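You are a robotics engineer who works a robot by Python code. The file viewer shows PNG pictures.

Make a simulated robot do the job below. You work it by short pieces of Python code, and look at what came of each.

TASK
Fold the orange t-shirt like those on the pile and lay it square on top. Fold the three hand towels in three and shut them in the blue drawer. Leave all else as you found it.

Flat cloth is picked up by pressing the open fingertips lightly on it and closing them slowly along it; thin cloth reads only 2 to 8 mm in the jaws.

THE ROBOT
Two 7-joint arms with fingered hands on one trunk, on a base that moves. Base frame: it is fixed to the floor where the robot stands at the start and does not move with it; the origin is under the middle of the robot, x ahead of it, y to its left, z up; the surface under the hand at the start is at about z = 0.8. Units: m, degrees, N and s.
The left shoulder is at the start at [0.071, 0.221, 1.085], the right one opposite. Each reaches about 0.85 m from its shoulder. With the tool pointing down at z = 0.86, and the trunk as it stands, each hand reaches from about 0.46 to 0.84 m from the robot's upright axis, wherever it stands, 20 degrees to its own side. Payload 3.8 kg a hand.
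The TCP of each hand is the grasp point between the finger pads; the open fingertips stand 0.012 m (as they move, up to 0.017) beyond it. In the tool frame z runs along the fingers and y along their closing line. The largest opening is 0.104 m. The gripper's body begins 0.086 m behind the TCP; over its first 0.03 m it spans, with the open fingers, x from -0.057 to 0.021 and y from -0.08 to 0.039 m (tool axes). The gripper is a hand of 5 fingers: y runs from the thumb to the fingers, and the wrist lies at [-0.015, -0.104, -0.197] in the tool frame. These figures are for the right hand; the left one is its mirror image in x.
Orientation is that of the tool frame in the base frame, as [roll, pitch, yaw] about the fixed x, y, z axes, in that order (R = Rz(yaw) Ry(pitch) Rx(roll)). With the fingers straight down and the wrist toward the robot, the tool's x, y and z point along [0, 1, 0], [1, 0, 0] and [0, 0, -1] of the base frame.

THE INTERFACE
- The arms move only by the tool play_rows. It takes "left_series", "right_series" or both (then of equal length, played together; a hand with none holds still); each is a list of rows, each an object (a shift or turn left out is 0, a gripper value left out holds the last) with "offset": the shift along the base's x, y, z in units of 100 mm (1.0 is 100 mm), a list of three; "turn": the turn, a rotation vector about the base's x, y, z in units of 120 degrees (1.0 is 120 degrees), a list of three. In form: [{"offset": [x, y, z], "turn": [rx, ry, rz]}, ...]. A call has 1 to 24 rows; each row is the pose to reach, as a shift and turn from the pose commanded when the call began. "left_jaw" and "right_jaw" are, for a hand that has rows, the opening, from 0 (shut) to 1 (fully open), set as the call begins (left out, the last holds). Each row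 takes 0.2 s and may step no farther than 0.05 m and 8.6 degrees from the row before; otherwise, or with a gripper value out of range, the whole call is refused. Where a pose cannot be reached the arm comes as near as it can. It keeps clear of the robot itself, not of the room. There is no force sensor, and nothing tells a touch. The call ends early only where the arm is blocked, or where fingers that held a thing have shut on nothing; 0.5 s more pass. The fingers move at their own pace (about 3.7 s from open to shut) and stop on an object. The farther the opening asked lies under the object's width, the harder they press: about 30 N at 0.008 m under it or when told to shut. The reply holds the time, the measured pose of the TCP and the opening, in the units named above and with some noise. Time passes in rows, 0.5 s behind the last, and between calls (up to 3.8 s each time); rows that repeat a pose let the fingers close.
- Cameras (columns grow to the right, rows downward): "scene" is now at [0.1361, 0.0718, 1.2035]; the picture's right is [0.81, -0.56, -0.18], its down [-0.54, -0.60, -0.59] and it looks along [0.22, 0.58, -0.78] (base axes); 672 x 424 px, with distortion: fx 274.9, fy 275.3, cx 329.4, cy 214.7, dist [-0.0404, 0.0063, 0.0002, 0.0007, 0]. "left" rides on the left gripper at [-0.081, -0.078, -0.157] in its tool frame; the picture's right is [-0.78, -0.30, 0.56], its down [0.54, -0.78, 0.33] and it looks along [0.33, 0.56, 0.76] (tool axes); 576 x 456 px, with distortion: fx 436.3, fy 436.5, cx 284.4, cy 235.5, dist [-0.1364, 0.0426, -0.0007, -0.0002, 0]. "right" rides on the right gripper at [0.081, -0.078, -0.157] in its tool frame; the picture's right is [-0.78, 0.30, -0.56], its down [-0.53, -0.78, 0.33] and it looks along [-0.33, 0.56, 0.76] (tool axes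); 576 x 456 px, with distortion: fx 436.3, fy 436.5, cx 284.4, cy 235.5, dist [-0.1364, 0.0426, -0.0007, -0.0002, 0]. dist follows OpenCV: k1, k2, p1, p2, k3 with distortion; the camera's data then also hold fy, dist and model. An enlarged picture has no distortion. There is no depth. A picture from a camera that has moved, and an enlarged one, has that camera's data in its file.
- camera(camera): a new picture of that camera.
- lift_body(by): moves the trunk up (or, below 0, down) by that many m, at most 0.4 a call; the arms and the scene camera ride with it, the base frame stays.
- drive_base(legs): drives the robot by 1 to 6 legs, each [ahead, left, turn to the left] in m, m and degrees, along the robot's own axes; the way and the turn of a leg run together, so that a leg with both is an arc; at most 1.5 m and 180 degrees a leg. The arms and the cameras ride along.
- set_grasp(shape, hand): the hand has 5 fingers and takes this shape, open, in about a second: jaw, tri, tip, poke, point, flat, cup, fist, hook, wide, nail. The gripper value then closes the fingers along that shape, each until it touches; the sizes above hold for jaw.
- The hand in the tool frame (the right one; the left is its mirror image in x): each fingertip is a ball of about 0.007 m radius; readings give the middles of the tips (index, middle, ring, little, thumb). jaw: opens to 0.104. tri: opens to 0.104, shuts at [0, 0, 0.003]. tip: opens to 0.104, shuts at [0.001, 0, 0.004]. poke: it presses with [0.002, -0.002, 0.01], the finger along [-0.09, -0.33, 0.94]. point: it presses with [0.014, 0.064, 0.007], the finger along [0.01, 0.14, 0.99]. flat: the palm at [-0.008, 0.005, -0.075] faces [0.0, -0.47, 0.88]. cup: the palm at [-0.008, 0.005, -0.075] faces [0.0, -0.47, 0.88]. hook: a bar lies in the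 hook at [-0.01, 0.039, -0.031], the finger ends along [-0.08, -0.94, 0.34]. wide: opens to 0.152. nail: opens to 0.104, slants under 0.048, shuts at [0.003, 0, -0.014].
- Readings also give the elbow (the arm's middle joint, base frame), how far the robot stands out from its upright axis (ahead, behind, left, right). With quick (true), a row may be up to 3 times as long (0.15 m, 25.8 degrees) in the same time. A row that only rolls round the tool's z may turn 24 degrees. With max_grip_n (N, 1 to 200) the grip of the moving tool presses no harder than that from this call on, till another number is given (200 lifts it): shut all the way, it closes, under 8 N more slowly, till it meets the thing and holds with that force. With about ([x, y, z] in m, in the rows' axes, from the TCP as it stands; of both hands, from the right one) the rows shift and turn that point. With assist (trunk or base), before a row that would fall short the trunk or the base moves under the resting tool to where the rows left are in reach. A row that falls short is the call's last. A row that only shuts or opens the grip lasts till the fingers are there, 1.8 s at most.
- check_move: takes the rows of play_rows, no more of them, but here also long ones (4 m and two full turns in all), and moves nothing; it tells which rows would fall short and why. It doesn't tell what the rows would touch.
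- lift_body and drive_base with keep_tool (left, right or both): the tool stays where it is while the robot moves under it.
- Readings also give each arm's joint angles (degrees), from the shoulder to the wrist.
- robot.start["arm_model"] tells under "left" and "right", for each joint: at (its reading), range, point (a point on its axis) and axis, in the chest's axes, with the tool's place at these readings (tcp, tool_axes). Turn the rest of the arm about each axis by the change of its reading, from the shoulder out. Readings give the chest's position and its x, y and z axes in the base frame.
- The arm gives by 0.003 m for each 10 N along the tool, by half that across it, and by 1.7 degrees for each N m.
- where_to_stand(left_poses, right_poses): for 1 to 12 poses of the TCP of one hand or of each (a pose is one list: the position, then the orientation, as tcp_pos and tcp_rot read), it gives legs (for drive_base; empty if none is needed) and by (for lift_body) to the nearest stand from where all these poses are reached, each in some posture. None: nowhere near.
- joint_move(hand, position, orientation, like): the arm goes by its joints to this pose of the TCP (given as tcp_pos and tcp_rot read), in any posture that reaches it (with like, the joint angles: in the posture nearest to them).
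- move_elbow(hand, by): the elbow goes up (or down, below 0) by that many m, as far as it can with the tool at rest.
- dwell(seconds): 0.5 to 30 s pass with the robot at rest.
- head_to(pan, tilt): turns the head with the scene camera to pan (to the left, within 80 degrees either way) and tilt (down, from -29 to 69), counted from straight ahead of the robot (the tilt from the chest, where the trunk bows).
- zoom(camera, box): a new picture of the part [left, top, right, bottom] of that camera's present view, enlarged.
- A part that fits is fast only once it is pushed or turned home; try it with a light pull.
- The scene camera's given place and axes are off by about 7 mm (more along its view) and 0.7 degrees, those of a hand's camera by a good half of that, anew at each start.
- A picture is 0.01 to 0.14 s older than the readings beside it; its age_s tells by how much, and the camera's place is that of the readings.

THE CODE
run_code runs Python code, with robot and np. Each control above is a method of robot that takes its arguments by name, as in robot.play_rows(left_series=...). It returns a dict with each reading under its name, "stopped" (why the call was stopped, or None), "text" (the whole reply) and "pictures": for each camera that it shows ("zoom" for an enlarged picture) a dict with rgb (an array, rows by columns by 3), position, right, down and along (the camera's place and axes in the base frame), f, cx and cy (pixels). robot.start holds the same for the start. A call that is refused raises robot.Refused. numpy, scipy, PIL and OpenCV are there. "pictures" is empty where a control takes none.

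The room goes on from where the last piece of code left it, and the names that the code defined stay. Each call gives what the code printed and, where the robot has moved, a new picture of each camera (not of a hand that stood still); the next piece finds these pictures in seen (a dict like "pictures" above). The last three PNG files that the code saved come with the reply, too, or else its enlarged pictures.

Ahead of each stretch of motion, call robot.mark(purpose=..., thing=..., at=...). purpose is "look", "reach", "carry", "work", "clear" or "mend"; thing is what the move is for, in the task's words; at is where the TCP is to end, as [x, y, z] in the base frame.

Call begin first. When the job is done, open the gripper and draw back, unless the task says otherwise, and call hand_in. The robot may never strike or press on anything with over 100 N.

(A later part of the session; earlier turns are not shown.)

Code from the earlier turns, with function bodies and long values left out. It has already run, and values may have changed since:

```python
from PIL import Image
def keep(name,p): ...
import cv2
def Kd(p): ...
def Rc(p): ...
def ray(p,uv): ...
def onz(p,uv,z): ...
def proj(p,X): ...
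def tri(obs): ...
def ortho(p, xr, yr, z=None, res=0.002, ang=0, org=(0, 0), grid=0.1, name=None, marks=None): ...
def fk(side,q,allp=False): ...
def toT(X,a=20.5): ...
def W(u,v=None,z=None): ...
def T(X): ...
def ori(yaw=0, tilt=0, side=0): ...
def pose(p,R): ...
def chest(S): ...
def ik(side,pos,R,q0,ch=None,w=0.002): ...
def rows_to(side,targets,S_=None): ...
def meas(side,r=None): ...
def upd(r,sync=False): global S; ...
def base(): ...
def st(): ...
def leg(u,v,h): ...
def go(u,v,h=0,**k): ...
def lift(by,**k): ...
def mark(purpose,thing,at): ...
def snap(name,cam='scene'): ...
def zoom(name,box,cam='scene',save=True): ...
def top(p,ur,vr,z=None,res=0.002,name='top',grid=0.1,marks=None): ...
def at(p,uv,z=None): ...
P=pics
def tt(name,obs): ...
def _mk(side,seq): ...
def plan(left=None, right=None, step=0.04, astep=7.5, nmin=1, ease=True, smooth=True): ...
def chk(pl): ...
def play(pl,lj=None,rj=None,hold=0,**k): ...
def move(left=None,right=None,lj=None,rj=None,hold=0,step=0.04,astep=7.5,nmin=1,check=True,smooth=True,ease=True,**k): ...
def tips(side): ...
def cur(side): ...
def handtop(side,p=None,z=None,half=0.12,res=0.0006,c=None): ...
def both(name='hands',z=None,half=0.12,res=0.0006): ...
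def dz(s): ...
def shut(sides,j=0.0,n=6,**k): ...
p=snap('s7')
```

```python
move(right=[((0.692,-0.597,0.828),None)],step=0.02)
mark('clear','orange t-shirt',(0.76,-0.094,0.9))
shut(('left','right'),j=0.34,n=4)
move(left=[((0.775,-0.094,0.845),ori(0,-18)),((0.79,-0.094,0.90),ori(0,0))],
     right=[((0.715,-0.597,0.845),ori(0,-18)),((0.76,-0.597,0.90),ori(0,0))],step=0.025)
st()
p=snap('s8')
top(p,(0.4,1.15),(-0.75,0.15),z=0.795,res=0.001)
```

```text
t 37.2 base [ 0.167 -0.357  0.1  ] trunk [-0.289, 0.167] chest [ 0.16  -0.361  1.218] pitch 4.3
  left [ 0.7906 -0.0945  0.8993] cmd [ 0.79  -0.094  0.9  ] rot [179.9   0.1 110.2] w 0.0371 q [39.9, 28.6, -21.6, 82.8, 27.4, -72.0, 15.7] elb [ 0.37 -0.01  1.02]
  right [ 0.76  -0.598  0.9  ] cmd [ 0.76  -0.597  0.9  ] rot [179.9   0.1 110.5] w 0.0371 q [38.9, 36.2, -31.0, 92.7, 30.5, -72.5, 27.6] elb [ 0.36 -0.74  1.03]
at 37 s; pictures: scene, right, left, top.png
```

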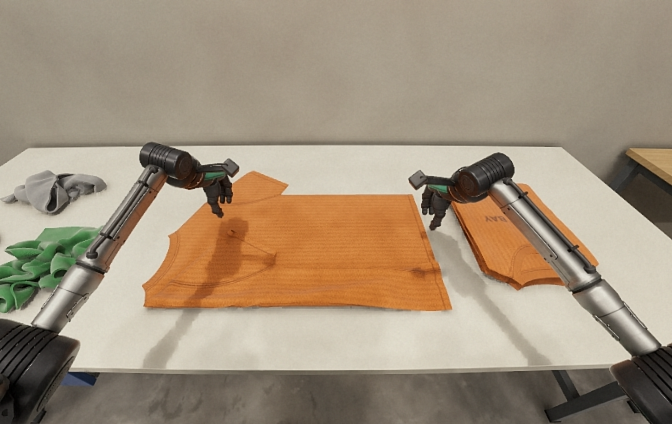

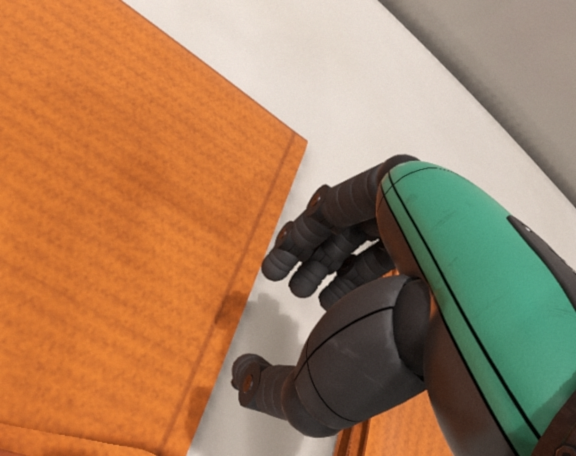

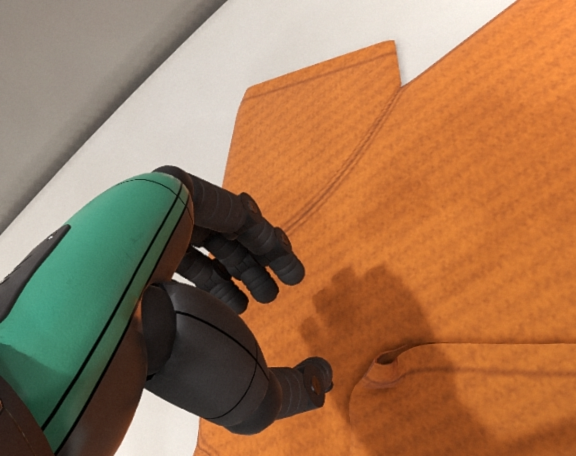

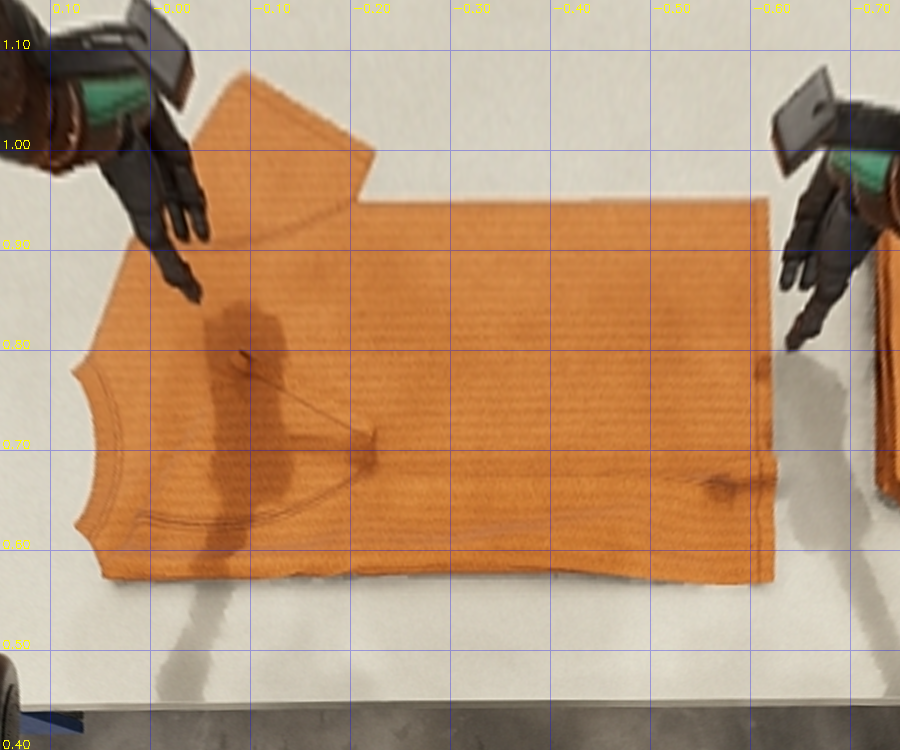

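```python
ZT=0.795
mark('reach','orange t-shirt far sleeve and hem corner',(1.046,-0.096,0.825))
go(0.30,-0.357,0)
lift(-0.06)
st()
move(left=[((1.044,-0.096,0.83),ori())],right=[((0.922,-0.592,0.83),ori())],step=0.03)
st()
both(z=0.797)
```

```text
STOPPED: stopped in leg 1: the robot was blocked; the commanded pose is now the measured one
t 42.2 base [ 0.286 -0.362  0.   ] trunk [-0.229, 0.227] chest [ 0.293 -0.36   1.157] pitch 7.8
  left [ 0.9065 -0.0954  0.8415] cmd [ 0.9065 -0.0954  0.8415] rot [180.    0.2 110. ] w 0.0371 q [38.9, 26.2, -15.6, 88.4, 24.4, -75.9, 13.5] elb [ 0.49 -0.02  0.94]
  right [ 0.876  -0.5988  0.8405] cmd [ 0.876  -0.5988  0.8405] rot [-179.9    0.1  110.3] w 0.0371 q [35.9, 31.1, -21.5, 97.4, 25.4, -77.5, 22.7] elb [ 0.48 -0.72  0.94]
t 43.8 base [ 0.286 -0.362  0.   ] trunk [-0.229, 0.227] chest [ 0.294 -0.361  1.157] pitch 7.8
  left [ 1.0438 -0.0963  0.8285] cmd [ 1.044 -0.096  0.83 ] rot [-179.9    0.   110.3] w 0.0367 q [77.7, 8.5, -20.3, 16.9, 23.9, -48.9, -3.2] elb [ 0.62 -0.11  1.08]
  right [ 0.9223 -0.5914  0.8294] cmd [ 0.922 -0.592  0.83 ] rot [179.8   0.1 110.4] w 0.0371 q [43.3, 26.0, -24.3, 84.2, 23.8, -72.7, 19.7] elb [ 0.51 -0.7   0.95]
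at 44 s; pictures: scene, right, left, hands.png
```

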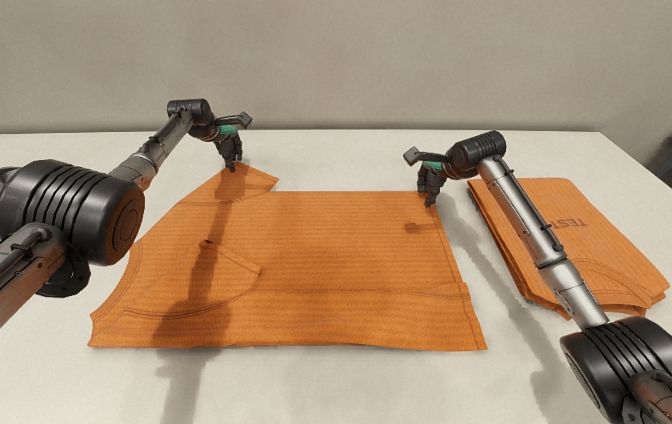

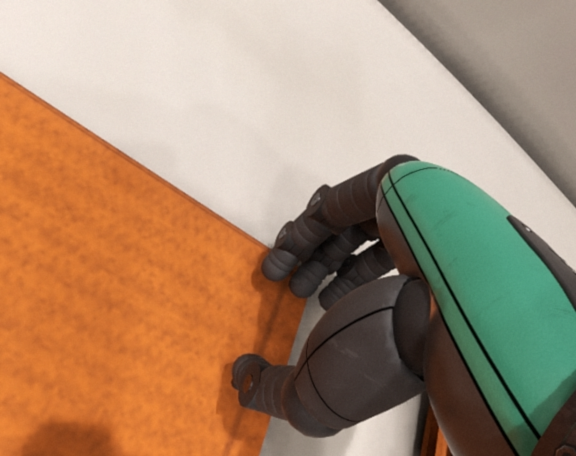

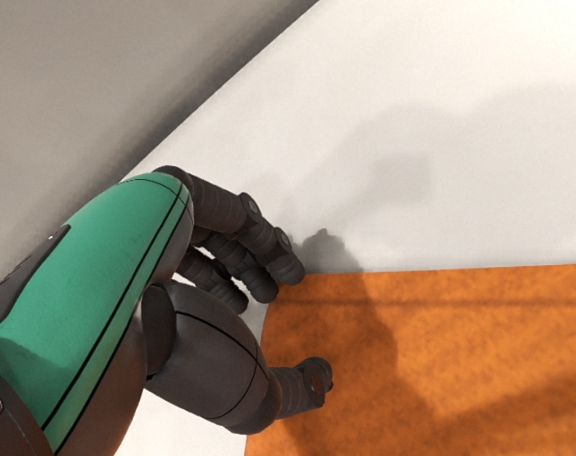

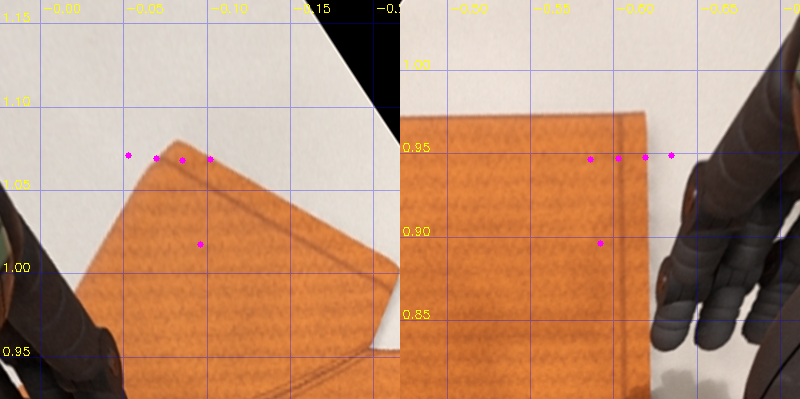

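```python
def go(u,v,h=0,**k):
    r=robot.drive_base(legs=[leg(u,v,h)],**k); upd(r,True)
    if r.get('stopped'): st(); raise RuntimeError(r['stopped'])
    return r
def handtop(side,p=None,z=None,half=0.12,res=0.0006,c=None):
    p=p or snap('h_'+side,side); c=cur(side) if c is None else c
    return top(p,(c[0]-half,c[0]+half),(c[1]-half,c[1]+half),z=z,res=res,name=None,grid=0.05,marks=tips(side))
both(z=0.802)
p=snap('s9')
top(p,(0.4,1.3),(-1.15,0.15),z=0.795,res=0.0013)
zoom('z_pile3',[455,160,672,330])
```

```text
at 44 s; pictures: hands.png, top.png, z_pile3.png
```

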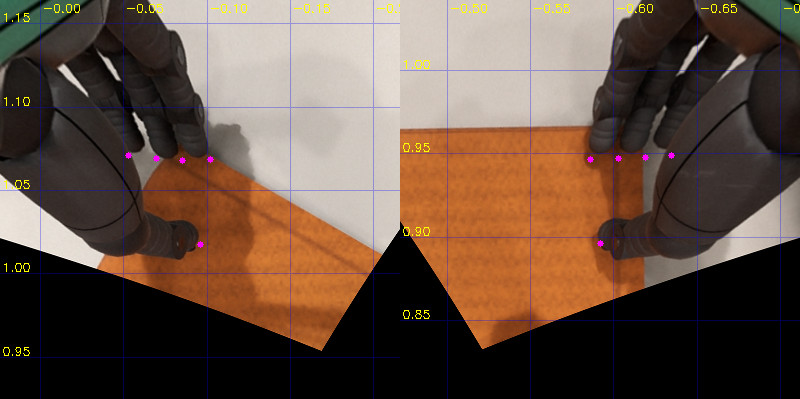

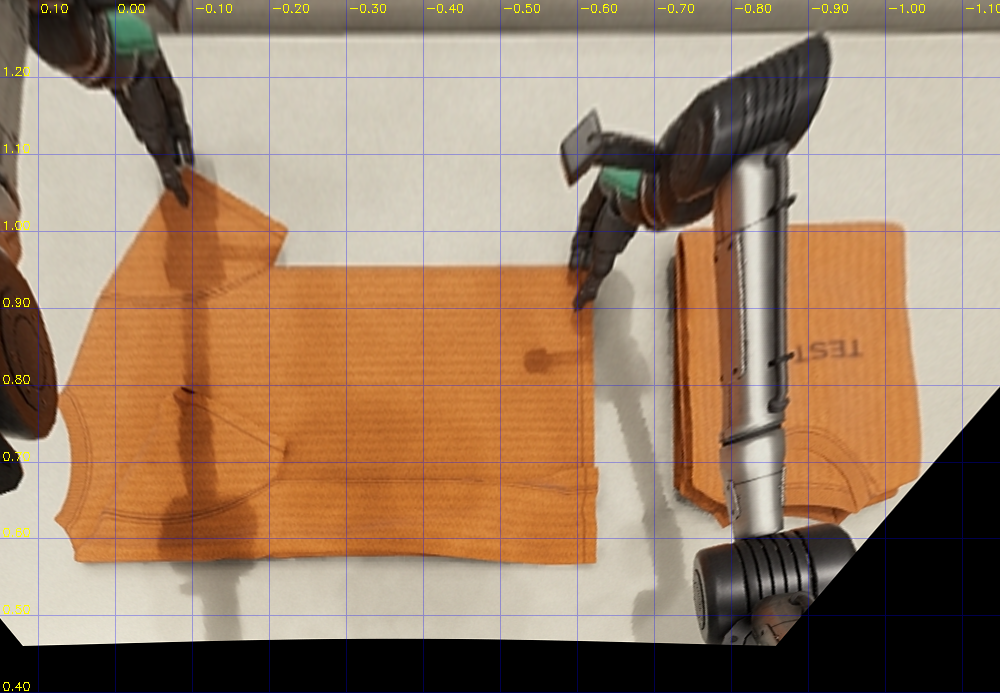

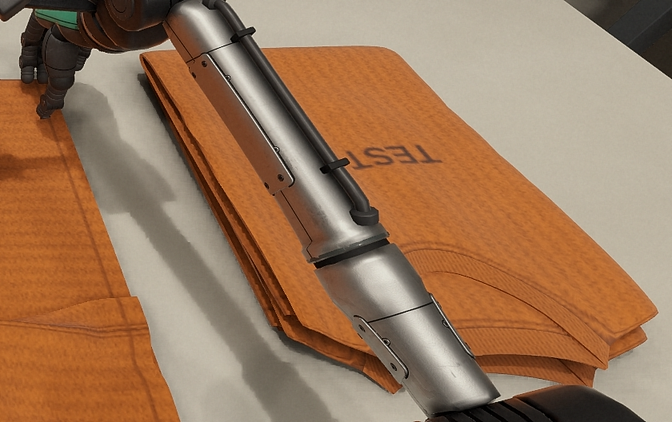

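```python
move(left=[((1.04,-0.095,0.8115),None)],right=[((0.936,-0.592,0.8115),None)],step=0.01)
print([round(dz(s),4) for s in ('left','right')])
st()
```

```text
[np.float64(0.0025), np.float64(0.0039)]
t 44.9 base [ 0.286 -0.362  0.   ] trunk [-0.229, 0.227] chest [ 0.292 -0.36   1.157] pitch 7.7
  left [ 1.0405 -0.095   0.814 ] cmd [ 1.04   -0.095   0.8115] rot [179.7  -0.1 110.4] w 0.0371 q [76.5, 8.4, -20.0, 16.2, 23.9, -46.7, -3.6] elb [ 0.61 -0.11  1.07]
  right [ 0.9356 -0.5914  0.8154] cmd [ 0.936  -0.592   0.8115] rot [179.6   0.1 110.4] w 0.0364 q [44.9, 24.2, -25.1, 78.6, 23.3, -69.2, 18.5] elb [ 0.52 -0.69  0.95]
at 45 s; pictures: scene, right, left
```

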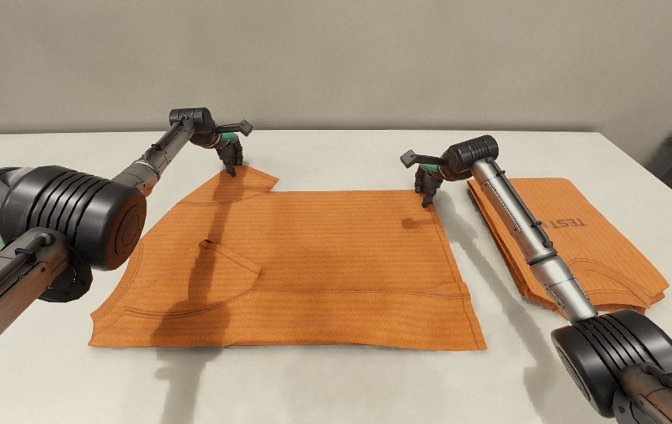

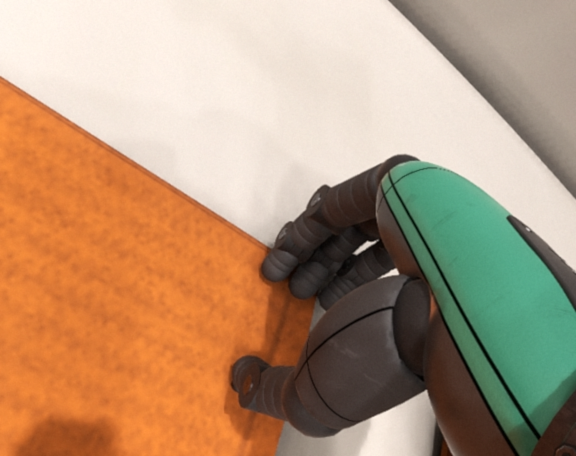

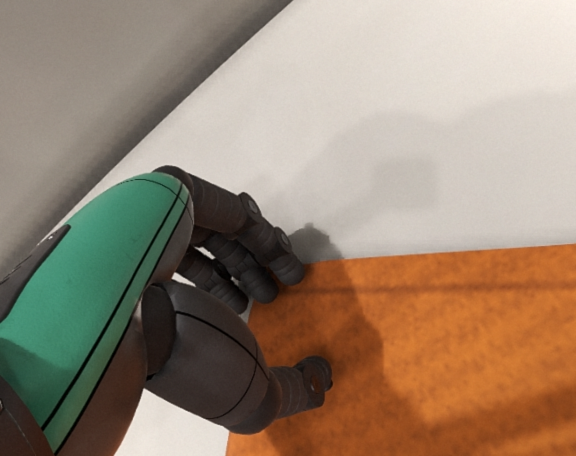

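```python
shut(('left','right'),n=7)
mark('work','fold the far side of the orange t-shirt',(0.645,-0.095,0.835))
move(left=[((1.025,-0.095,0.845),ori(0,2)),((0.975,-0.095,0.905),ori(0,7)),((0.90,-0.095,0.945),ori(0,12))],
     right=[((0.928,-0.592,0.838),ori(0,2)),((0.912,-0.592,0.862),ori(0,7)),((0.888,-0.592,0.878),ori(0,12))],step=0.022)
st()
p=snap('s10')
top(p,(0.4,1.15),(-0.75,0.15),z=0.795,res=0.0013)
```

```text
t 51.1 base [ 0.286 -0.362  0.   ] trunk [-0.229, 0.227] chest [ 0.294 -0.36   1.156] pitch 7.9
  left [ 0.9    -0.0951  0.9438] cmd [ 0.9   -0.095  0.945] rot [168.   -0.1 110.5] w 0.0 q [38.1, 30.0, -11.6, 104.1, 23.9, -78.6, 17.4] elb [0.49 0.   0.95]
  right [ 0.8874 -0.5914  0.8767] cmd [ 0.888 -0.592  0.878] rot [167.8  -0.2 110.3] w 0.0014 q [31.6, 32.2, -19.3, 105.4, 19.4, -70.0, 26.1] elb [ 0.46 -0.73  0.93]
at 52 s; pictures: scene, right, left, top.png
```

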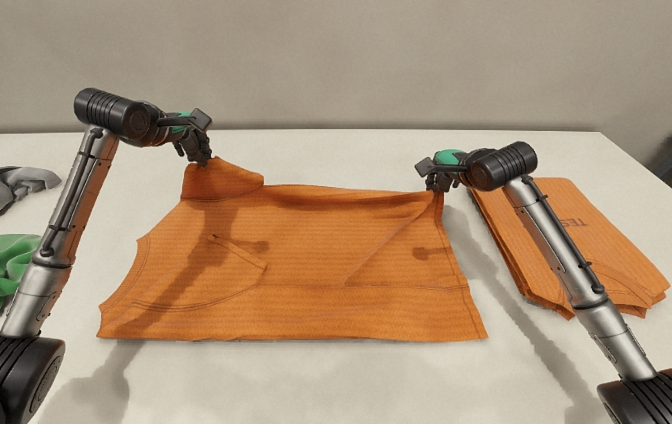

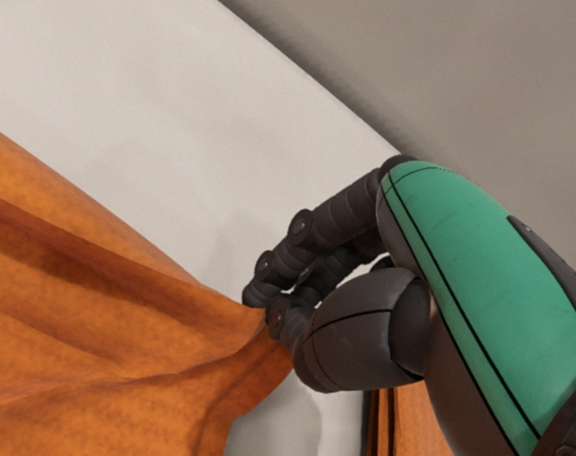

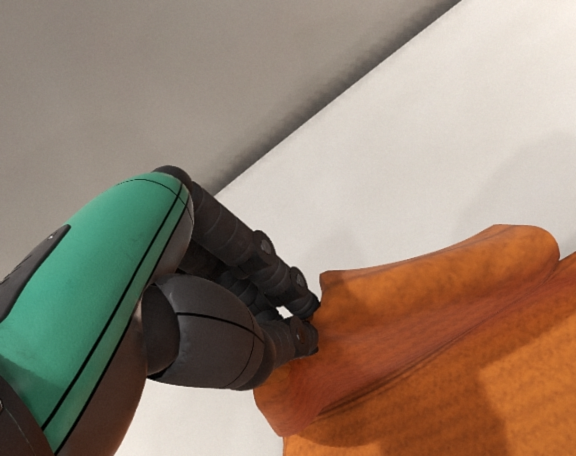

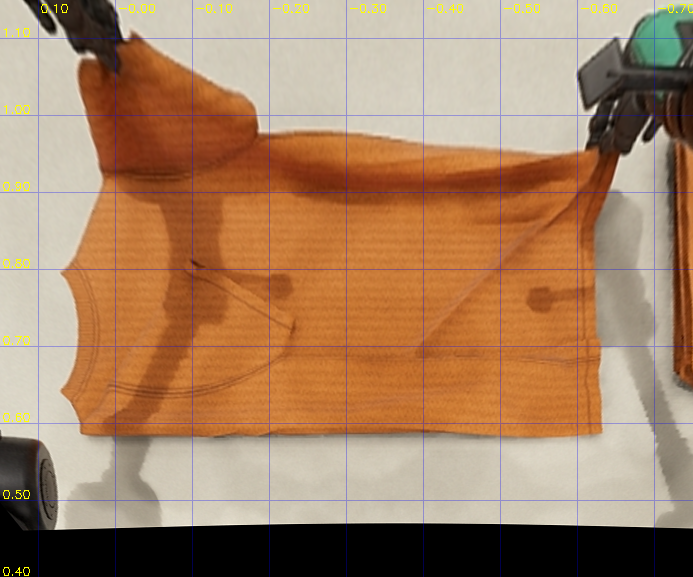

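```python
go(0.19,-0.36,0); 
move(left=[((0.735,-0.097,0.915),ori(0,19)),((0.672,-0.099,0.845),ori(0,25))],
     right=[((0.772,-0.596,0.862),ori(0,19)),((0.755,-0.598,0.835),ori(0,25))],step=0.025)
st()
p=snap('s11')
top(p,(0.4,1.15),(-0.75,0.15),z=0.795,res=0.001)
```

```text
t 55.8 base [ 0.189 -0.359 -0.2  ] trunk [-0.229, 0.228] chest [ 0.198 -0.359  1.156] pitch 7.8
  left [ 0.6715 -0.0991  0.8459] cmd [ 0.672 -0.099  0.845] rot [154.9   0.1 110.1] w 0.0 q [-10.1, 30.3, 0.8, 131.0, 7.8, -49.8, 24.8] elb [0.19 0.01 0.9 ]
  right [ 0.7549 -0.5984  0.8356] cmd [ 0.755 -0.598  0.835] rot [155.2   0.2 110.4] w 0.0011 q [11.1, 34.5, -14.4, 114.5, 5.5, -50.2, 33.1] elb [ 0.28 -0.74  0.91]
at 56 s; pictures: scene, right, left, top.png
```

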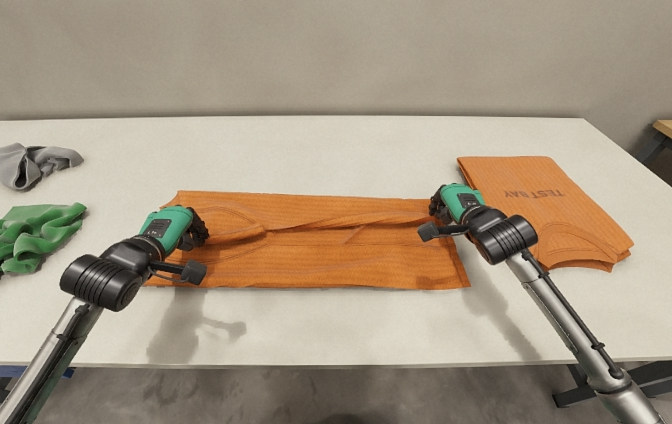

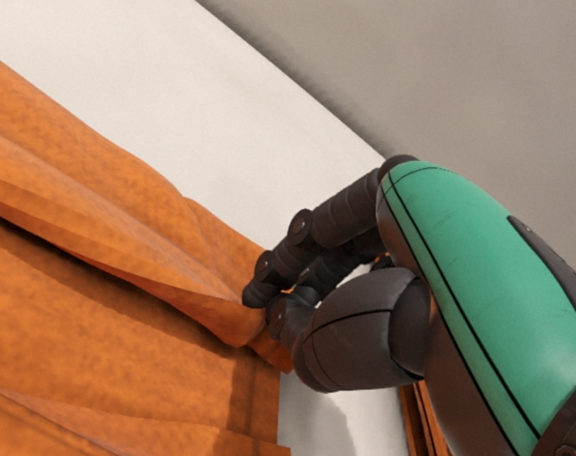

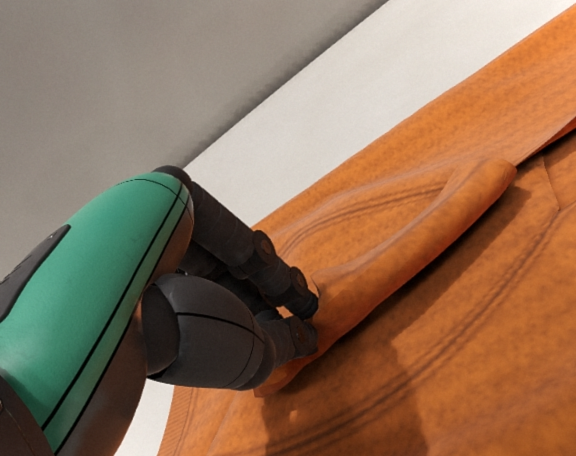

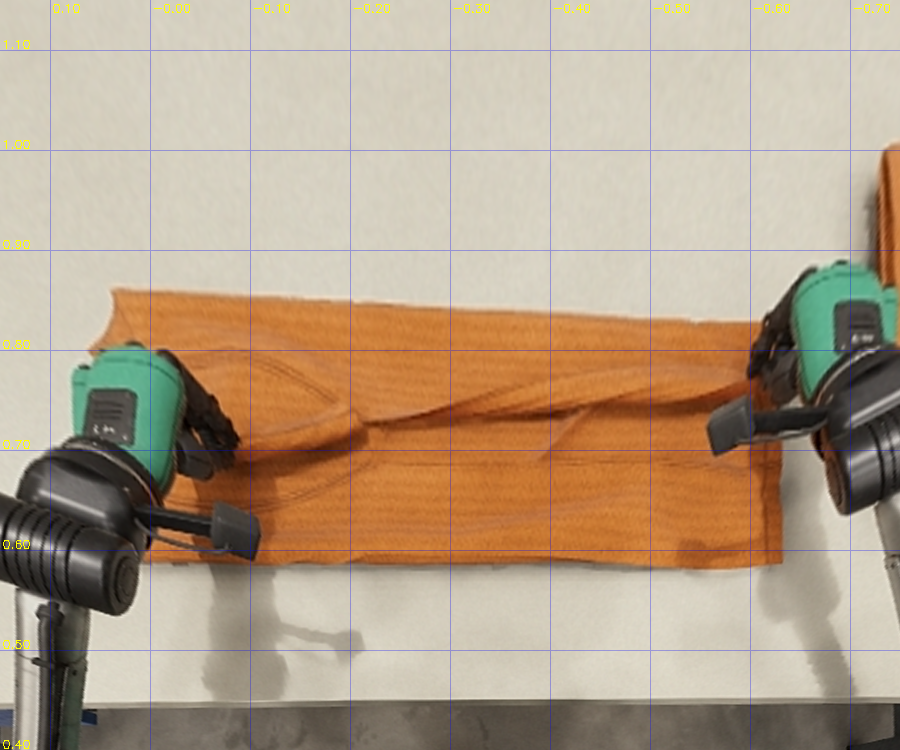

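```python
zoom('z1',[310,170,480,300]); zoom('z2',[130,170,310,300]); zoom('z3',[100,150,400,450],'right')
```

```text
at 56 s; pictures: z1.png, z2.png, z3.png
```

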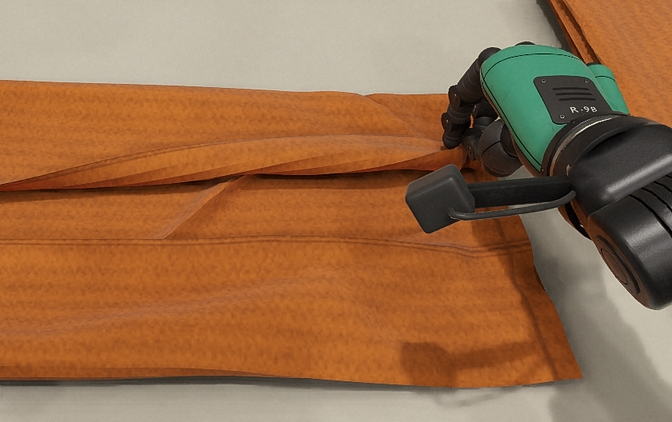

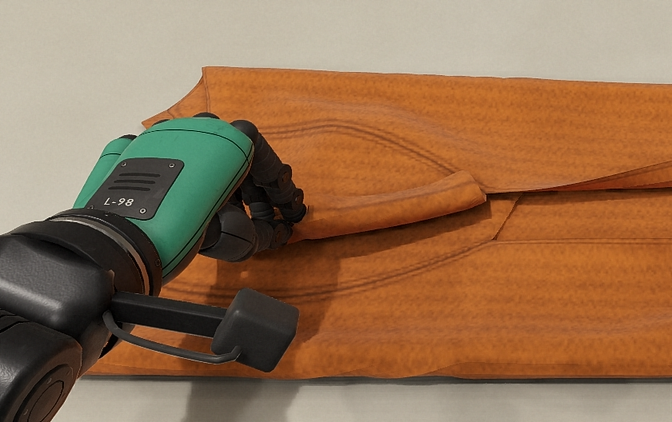

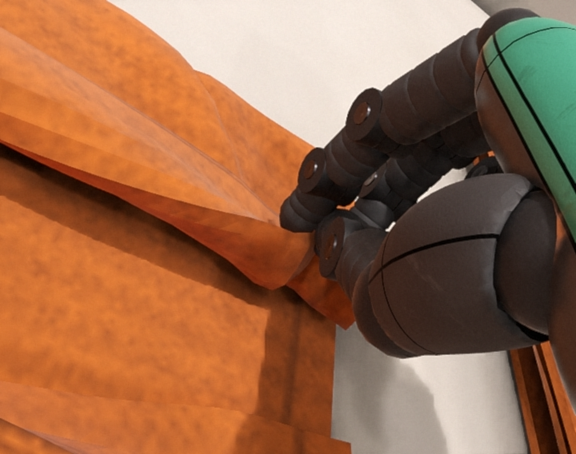

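```python
move(left=[((0.672,-0.099,0.845),ori(0,20)),((0.668,-0.099,0.835),ori(0,10))],
     right=[((0.80,-0.598,0.86),ori(0,20)),((0.80,-0.598,0.834),ori(0,10))],step=0.02)
p=snap('s12')
top(p,(0.5,1.0),(-0.75,0.15),z=0.8,res=0.001,name='t_before')
mark('clear','orange t-shirt',(0.6,-0.099,0.89))
shut(('left','right'),j=0.34,n=4)
move(left=[((0.63,-0.099,0.838),ori(0,5)),((0.60,-0.099,0.89),ori(0,0))],
     right=[((0.745,-0.598,0.836),ori(0,5)),((0.70,-0.598,0.89),ori(0,0))],step=0.02)
st()
p=snap('s13')
top(p,(0.5,1.0),(-0.75,0.15),z=0.8,res=0.001)
```

```text
t 61.9 base [ 0.189 -0.359 -0.2  ] trunk [-0.229, 0.228] chest [ 0.198 -0.359  1.156] pitch 7.9
  left [ 0.5988 -0.099   0.8904] cmd [ 0.6   -0.099  0.89 ] rot [179.8   0.  110.4] w 0.0371 q [1.5, 38.2, 4.5, 140.0, 30.0, -91.1, 25.8] elb [0.24 0.05 0.92]
  right [ 0.6994 -0.5978  0.8906] cmd [ 0.7   -0.598  0.89 ] rot [179.9  -0.1 110. ] w 0.036 q [26.5, 38.9, -14.7, 119.5, 29.7, -88.2, 29.0] elb [ 0.34 -0.76  0.94]
at 62 s; pictures: scene, right, left, t_before.png, top.png
```

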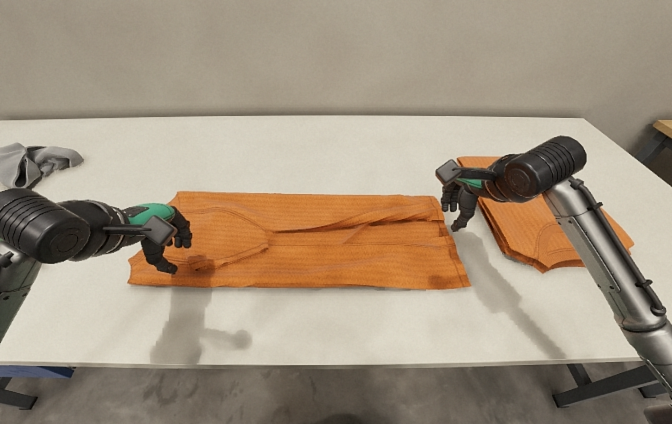

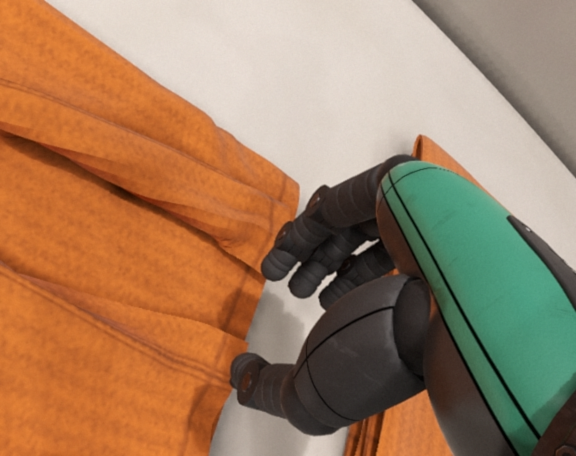

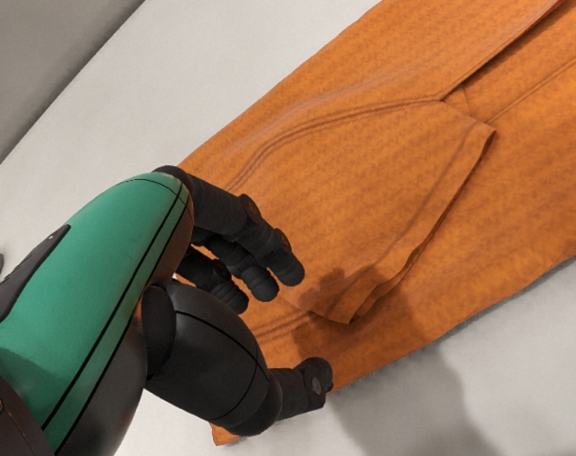

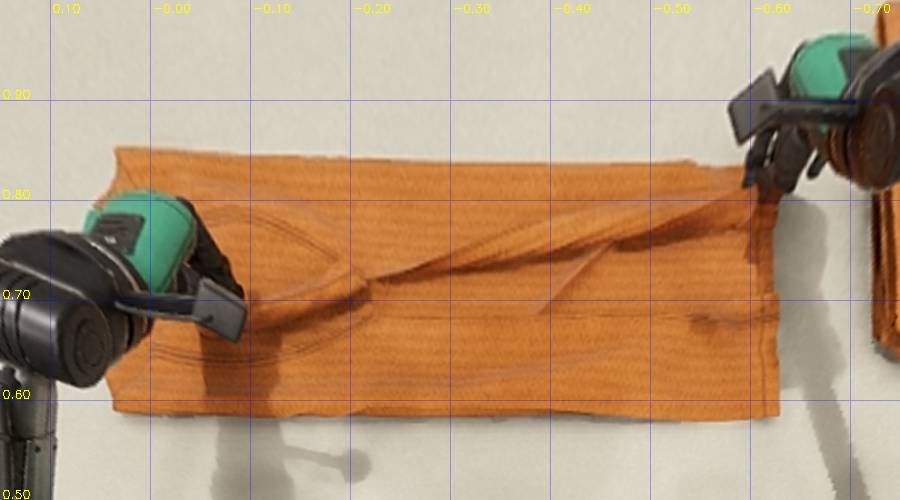

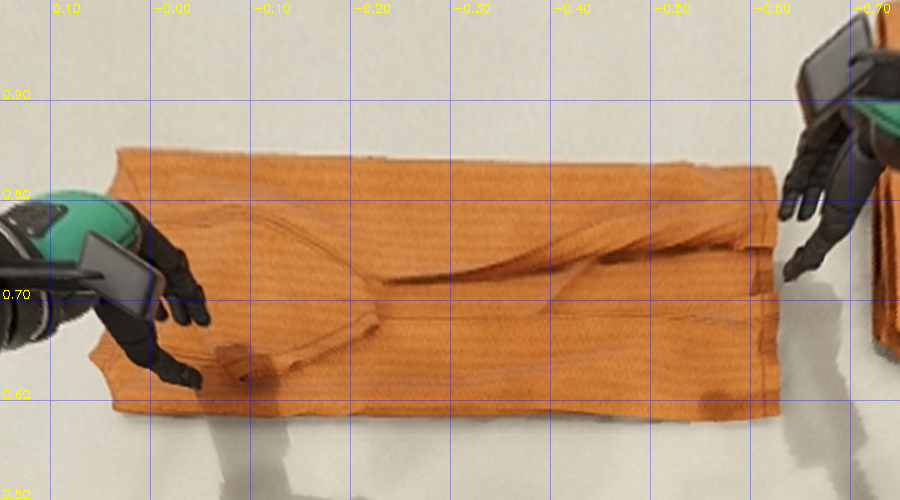

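```python
zoom('z1',[320,175,480,295]); zoom('z3',[40,90,340,390],'right')
handtop('right',z=0.808,c=np.array([0.74,-0.55]),half=0.15,res=0.0005)
Image.fromarray(handtop('right',z=0.808,c=np.array([0.74,-0.52]),half=0.16,res=0.0005)).save('ht.png')
```

```text
at 62 s; pictures: z1.png, z3.png, ht.png
```

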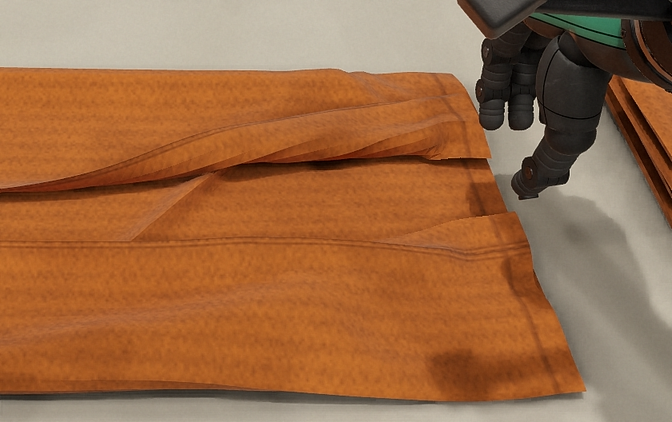

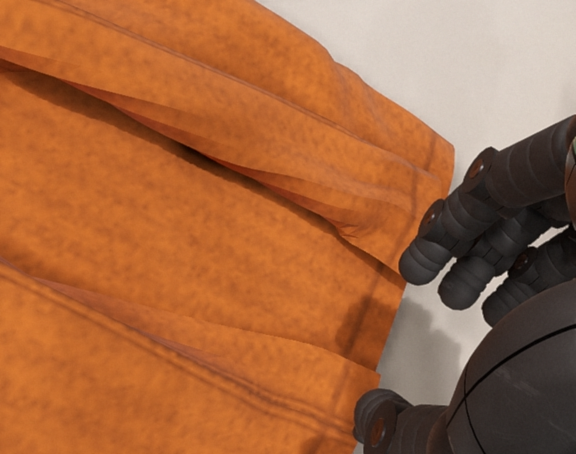

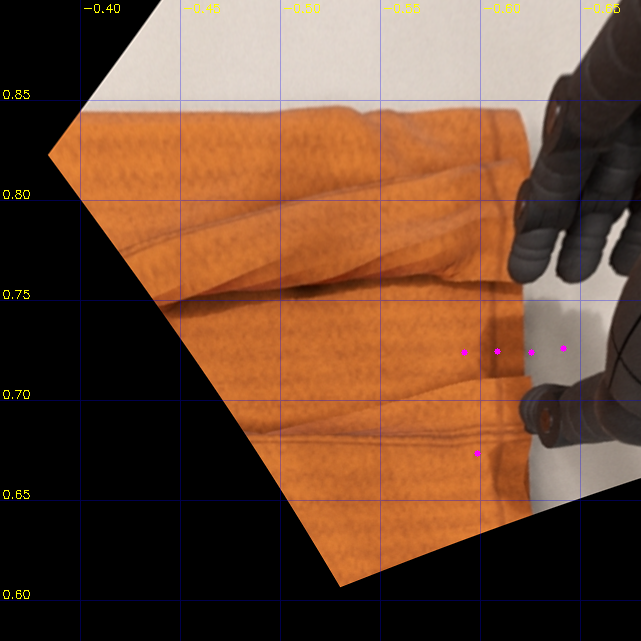

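```python
mark('mend','orange t-shirt hem corner',(0.803,-0.594,0.818))
move(right=[((0.79,-0.594,0.86),None),((0.803,-0.594,0.828),None)],rj=0.2,step=0.03)
print(dz('right'))
for z in (0.821,0.817,0.814):
    move(right=[((0.803,-0.594,z),None)],check=False)
    print(z,round(dz('right'),4))
    if dz('right')>0.0012: break
st()
zoom('z3',[140,160,400,420],'right')
```

```text
-9.999999999998899e-05
0.821 0.001
0.817 0.0023
t 64.3 base [ 0.189 -0.359 -0.2  ] trunk [-0.229, 0.228] chest [ 0.197 -0.358  1.156] pitch 7.8
  left [ 0.5989 -0.0987  0.8903] cmd [ 0.6   -0.099  0.89 ] rot [179.8   0.  110.4] w 0.0371 q [1.6, 38.2, 4.4, 139.9, 30.0, -91.0, 25.8] elb [0.24 0.05 0.92]
  right [ 0.8033 -0.5935  0.8193] cmd [ 0.803 -0.594  0.817] rot [179.9  -0.1 110.1] w 0.0205 q [38.7, 28.7, -23.8, 89.8, 24.2, -72.9, 21.8] elb [ 0.39 -0.71  0.94]
at 64 s; pictures: scene, right, z3.png
```

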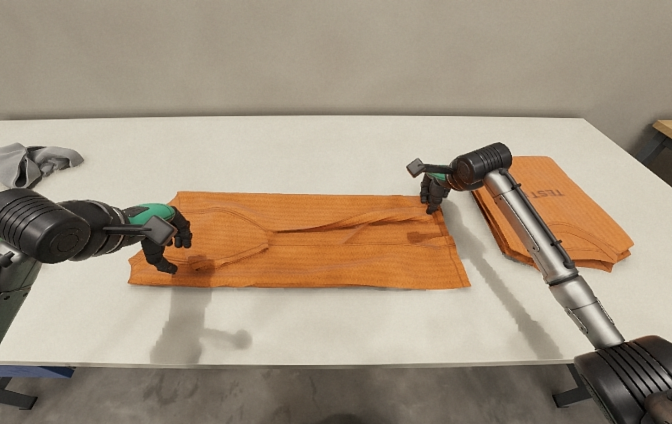

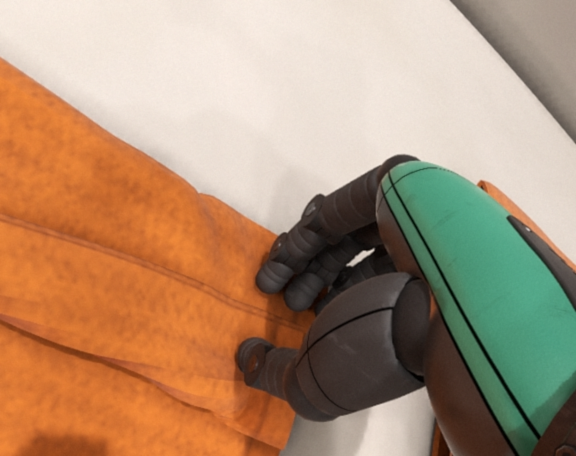

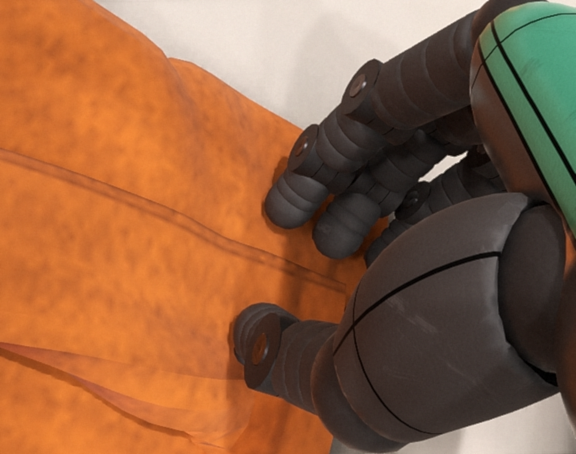

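```python
shut(('right',),n=5)
move(right=[((0.79,-0.595,0.84),ori(0,4)),((0.76,-0.596,0.842),ori(0,10))],step=0.015)
st()
zoom('z1',[320,175,480,295])
```

```text
t 68.2 base [ 0.189 -0.359 -0.2  ] trunk [-0.229, 0.228] chest [ 0.197 -0.358  1.156] pitch 7.9
  left [ 0.5989 -0.0988  0.8903] cmd [ 0.6   -0.099  0.89 ] rot [179.9   0.  110.4] w 0.0371 q [1.6, 38.2, 4.4, 139.9, 30.0, -91.0, 25.8] elb [0.24 0.05 0.92]
  right [ 0.7591 -0.5959  0.8426] cmd [ 0.76  -0.596  0.842] rot [169.9   0.1 110. ] w 0.0 q [24.6, 35.3, -18.7, 109.3, 19.2, -68.4, 28.4] elb [ 0.33 -0.74  0.92]
at 69 s; pictures: scene, right, z1.png
```

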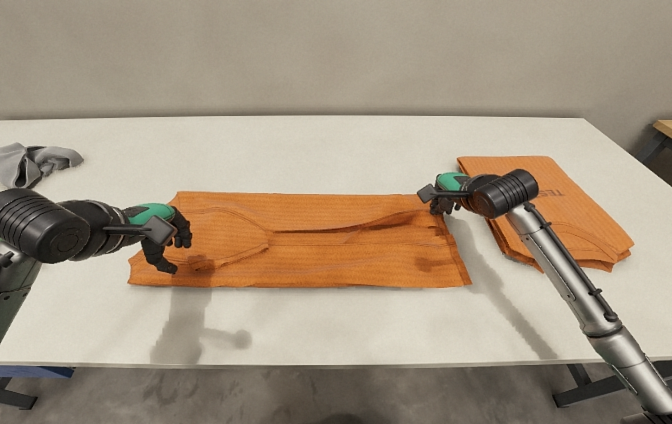

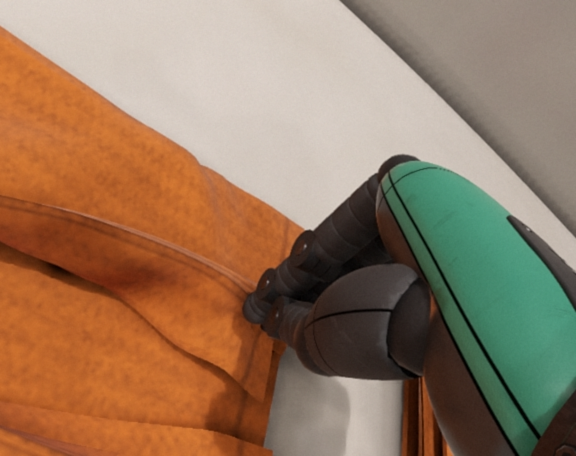

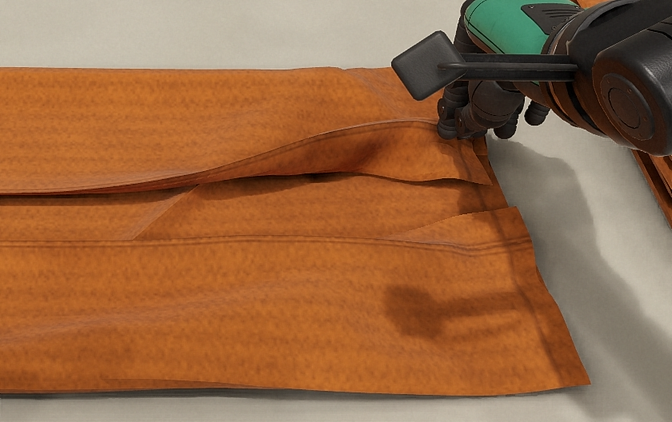

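```python
move(right=[((0.742,-0.597,0.836),ori(0,12)),((0.728,-0.598,0.828),ori(0,12))],step=0.012)
mark('clear','orange t-shirt',(0.70,-0.58,0.89))
shut(('right',),j=0.25,n=3)
move(right=[((0.718,-0.598,0.845),ori(0,8)),((0.70,-0.58,0.90),ori(0,0))],step=0.025)
st()
zoom('z1',[320,175,480,295])
p=snap('s14')
top(p,(0.5,1.0),(-0.75,0.15),z=0.8,res=0.001)
```

```text
t 74.8 base [ 0.189 -0.359 -0.2  ] trunk [-0.229, 0.228] chest [ 0.198 -0.359  1.156] pitch 7.9
  left [ 0.599  -0.0988  0.8901] cmd [ 0.6   -0.099  0.89 ] rot [179.9   0.  110.4] w 0.0371 q [1.5, 38.2, 4.4, 139.9, 30.0, -91.0, 25.8] elb [0.24 0.05 0.92]
  right [ 0.6999 -0.5799  0.9007] cmd [ 0.7  -0.58  0.9 ] rot [179.8   0.  110.1] w 0.0234 q [29.6, 37.8, -17.7, 120.2, 28.7, -90.5, 31.2] elb [ 0.35 -0.75  0.94]
at 75 s; pictures: scene, right, z1.png, top.png
```

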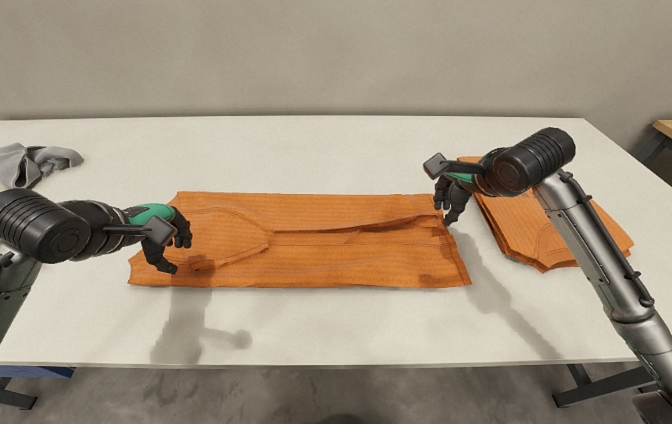

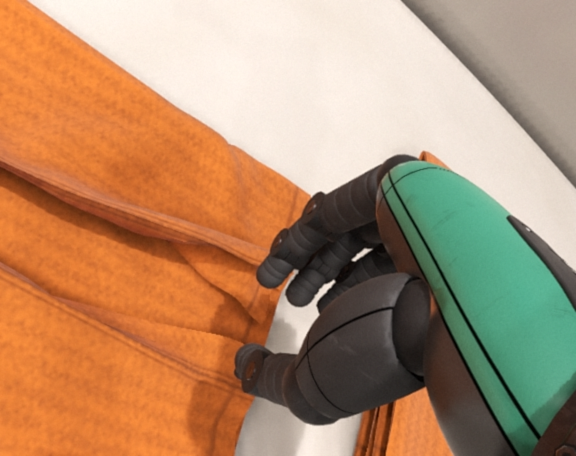

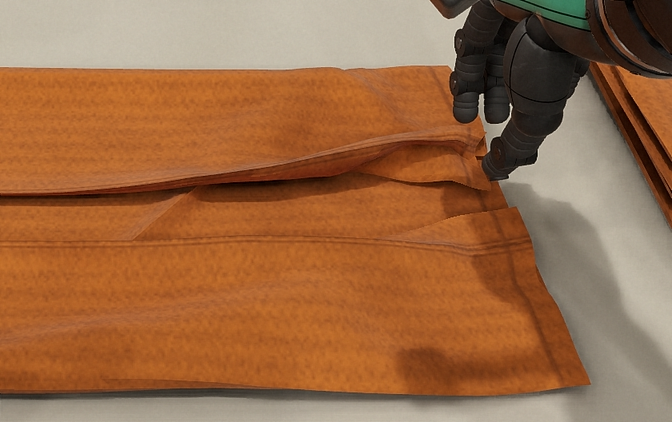

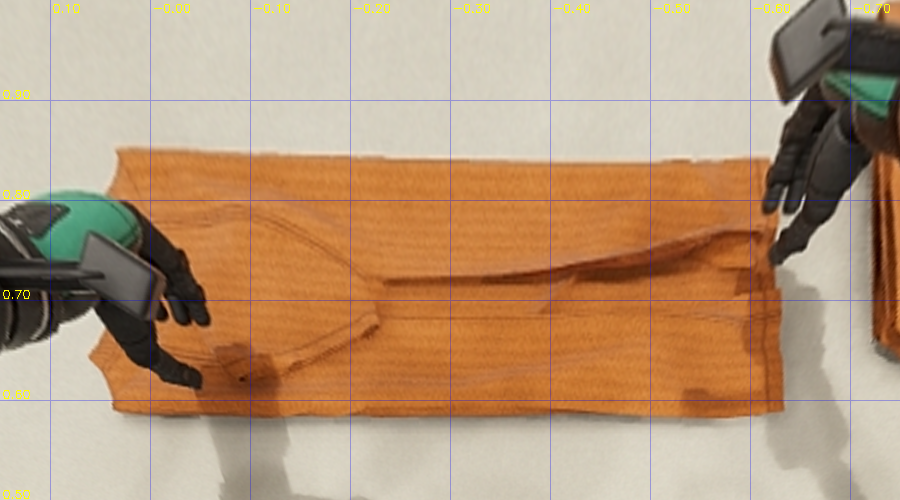

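```python
print('legs floor',at(P['s2'],[(535,380),(60,381),(548,372)],0.0).round(2))
print('s1',at(P['s1'],[(68,422),(20,424)],0.02).round(2))
for z in (0.2,0.3,0.4): print('base front',z,onz(P['s1'],[(330,407),(265,411),(395,412)],z).round(3).tolist())
def crop(name,box,s=3,out=None):
    im=P[name]['rgb'][box[1]:box[3],box[0]:box[2]]
    im=cv2.resize(im,None,fx=s,fy=s,interpolation=cv2.INTER_CUBIC)
    if out: Image.fromarray(im).save(out+'.png')
    return im
a=crop('s3',(480,280,672,424),3);b=crop('s3',(0,280,192,424),3)
Image.fromarray(np.clip(np.hstack([b,a])*1.8,0,255).astype(np.uint8)).save('legs.png')
crop('start_scene',(230,150,480,424),2,'bs')
```

```text
legs floor [[ 0.48 -1.27  0.  ]
 [ 0.46  0.84  0.  ]
 [ 0.51 -1.35  0.  ]]
s1 [[0.48 0.81 0.02]
 [0.53 0.98 0.02]]
base front 0.2 [[0.22, -0.002, 0.2], [0.209, 0.194, 0.2], [0.206, -0.197, 0.2]]
base front 0.3 [[0.216, -0.001, 0.3], [0.206, 0.175, 0.3], [0.204, -0.178, 0.3]]
base front 0.4 [[0.212, -0.001, 0.4], [0.203, 0.156, 0.4], [0.201, -0.158, 0.4]]
at 75 s; pictures: legs.png, bs.png
```

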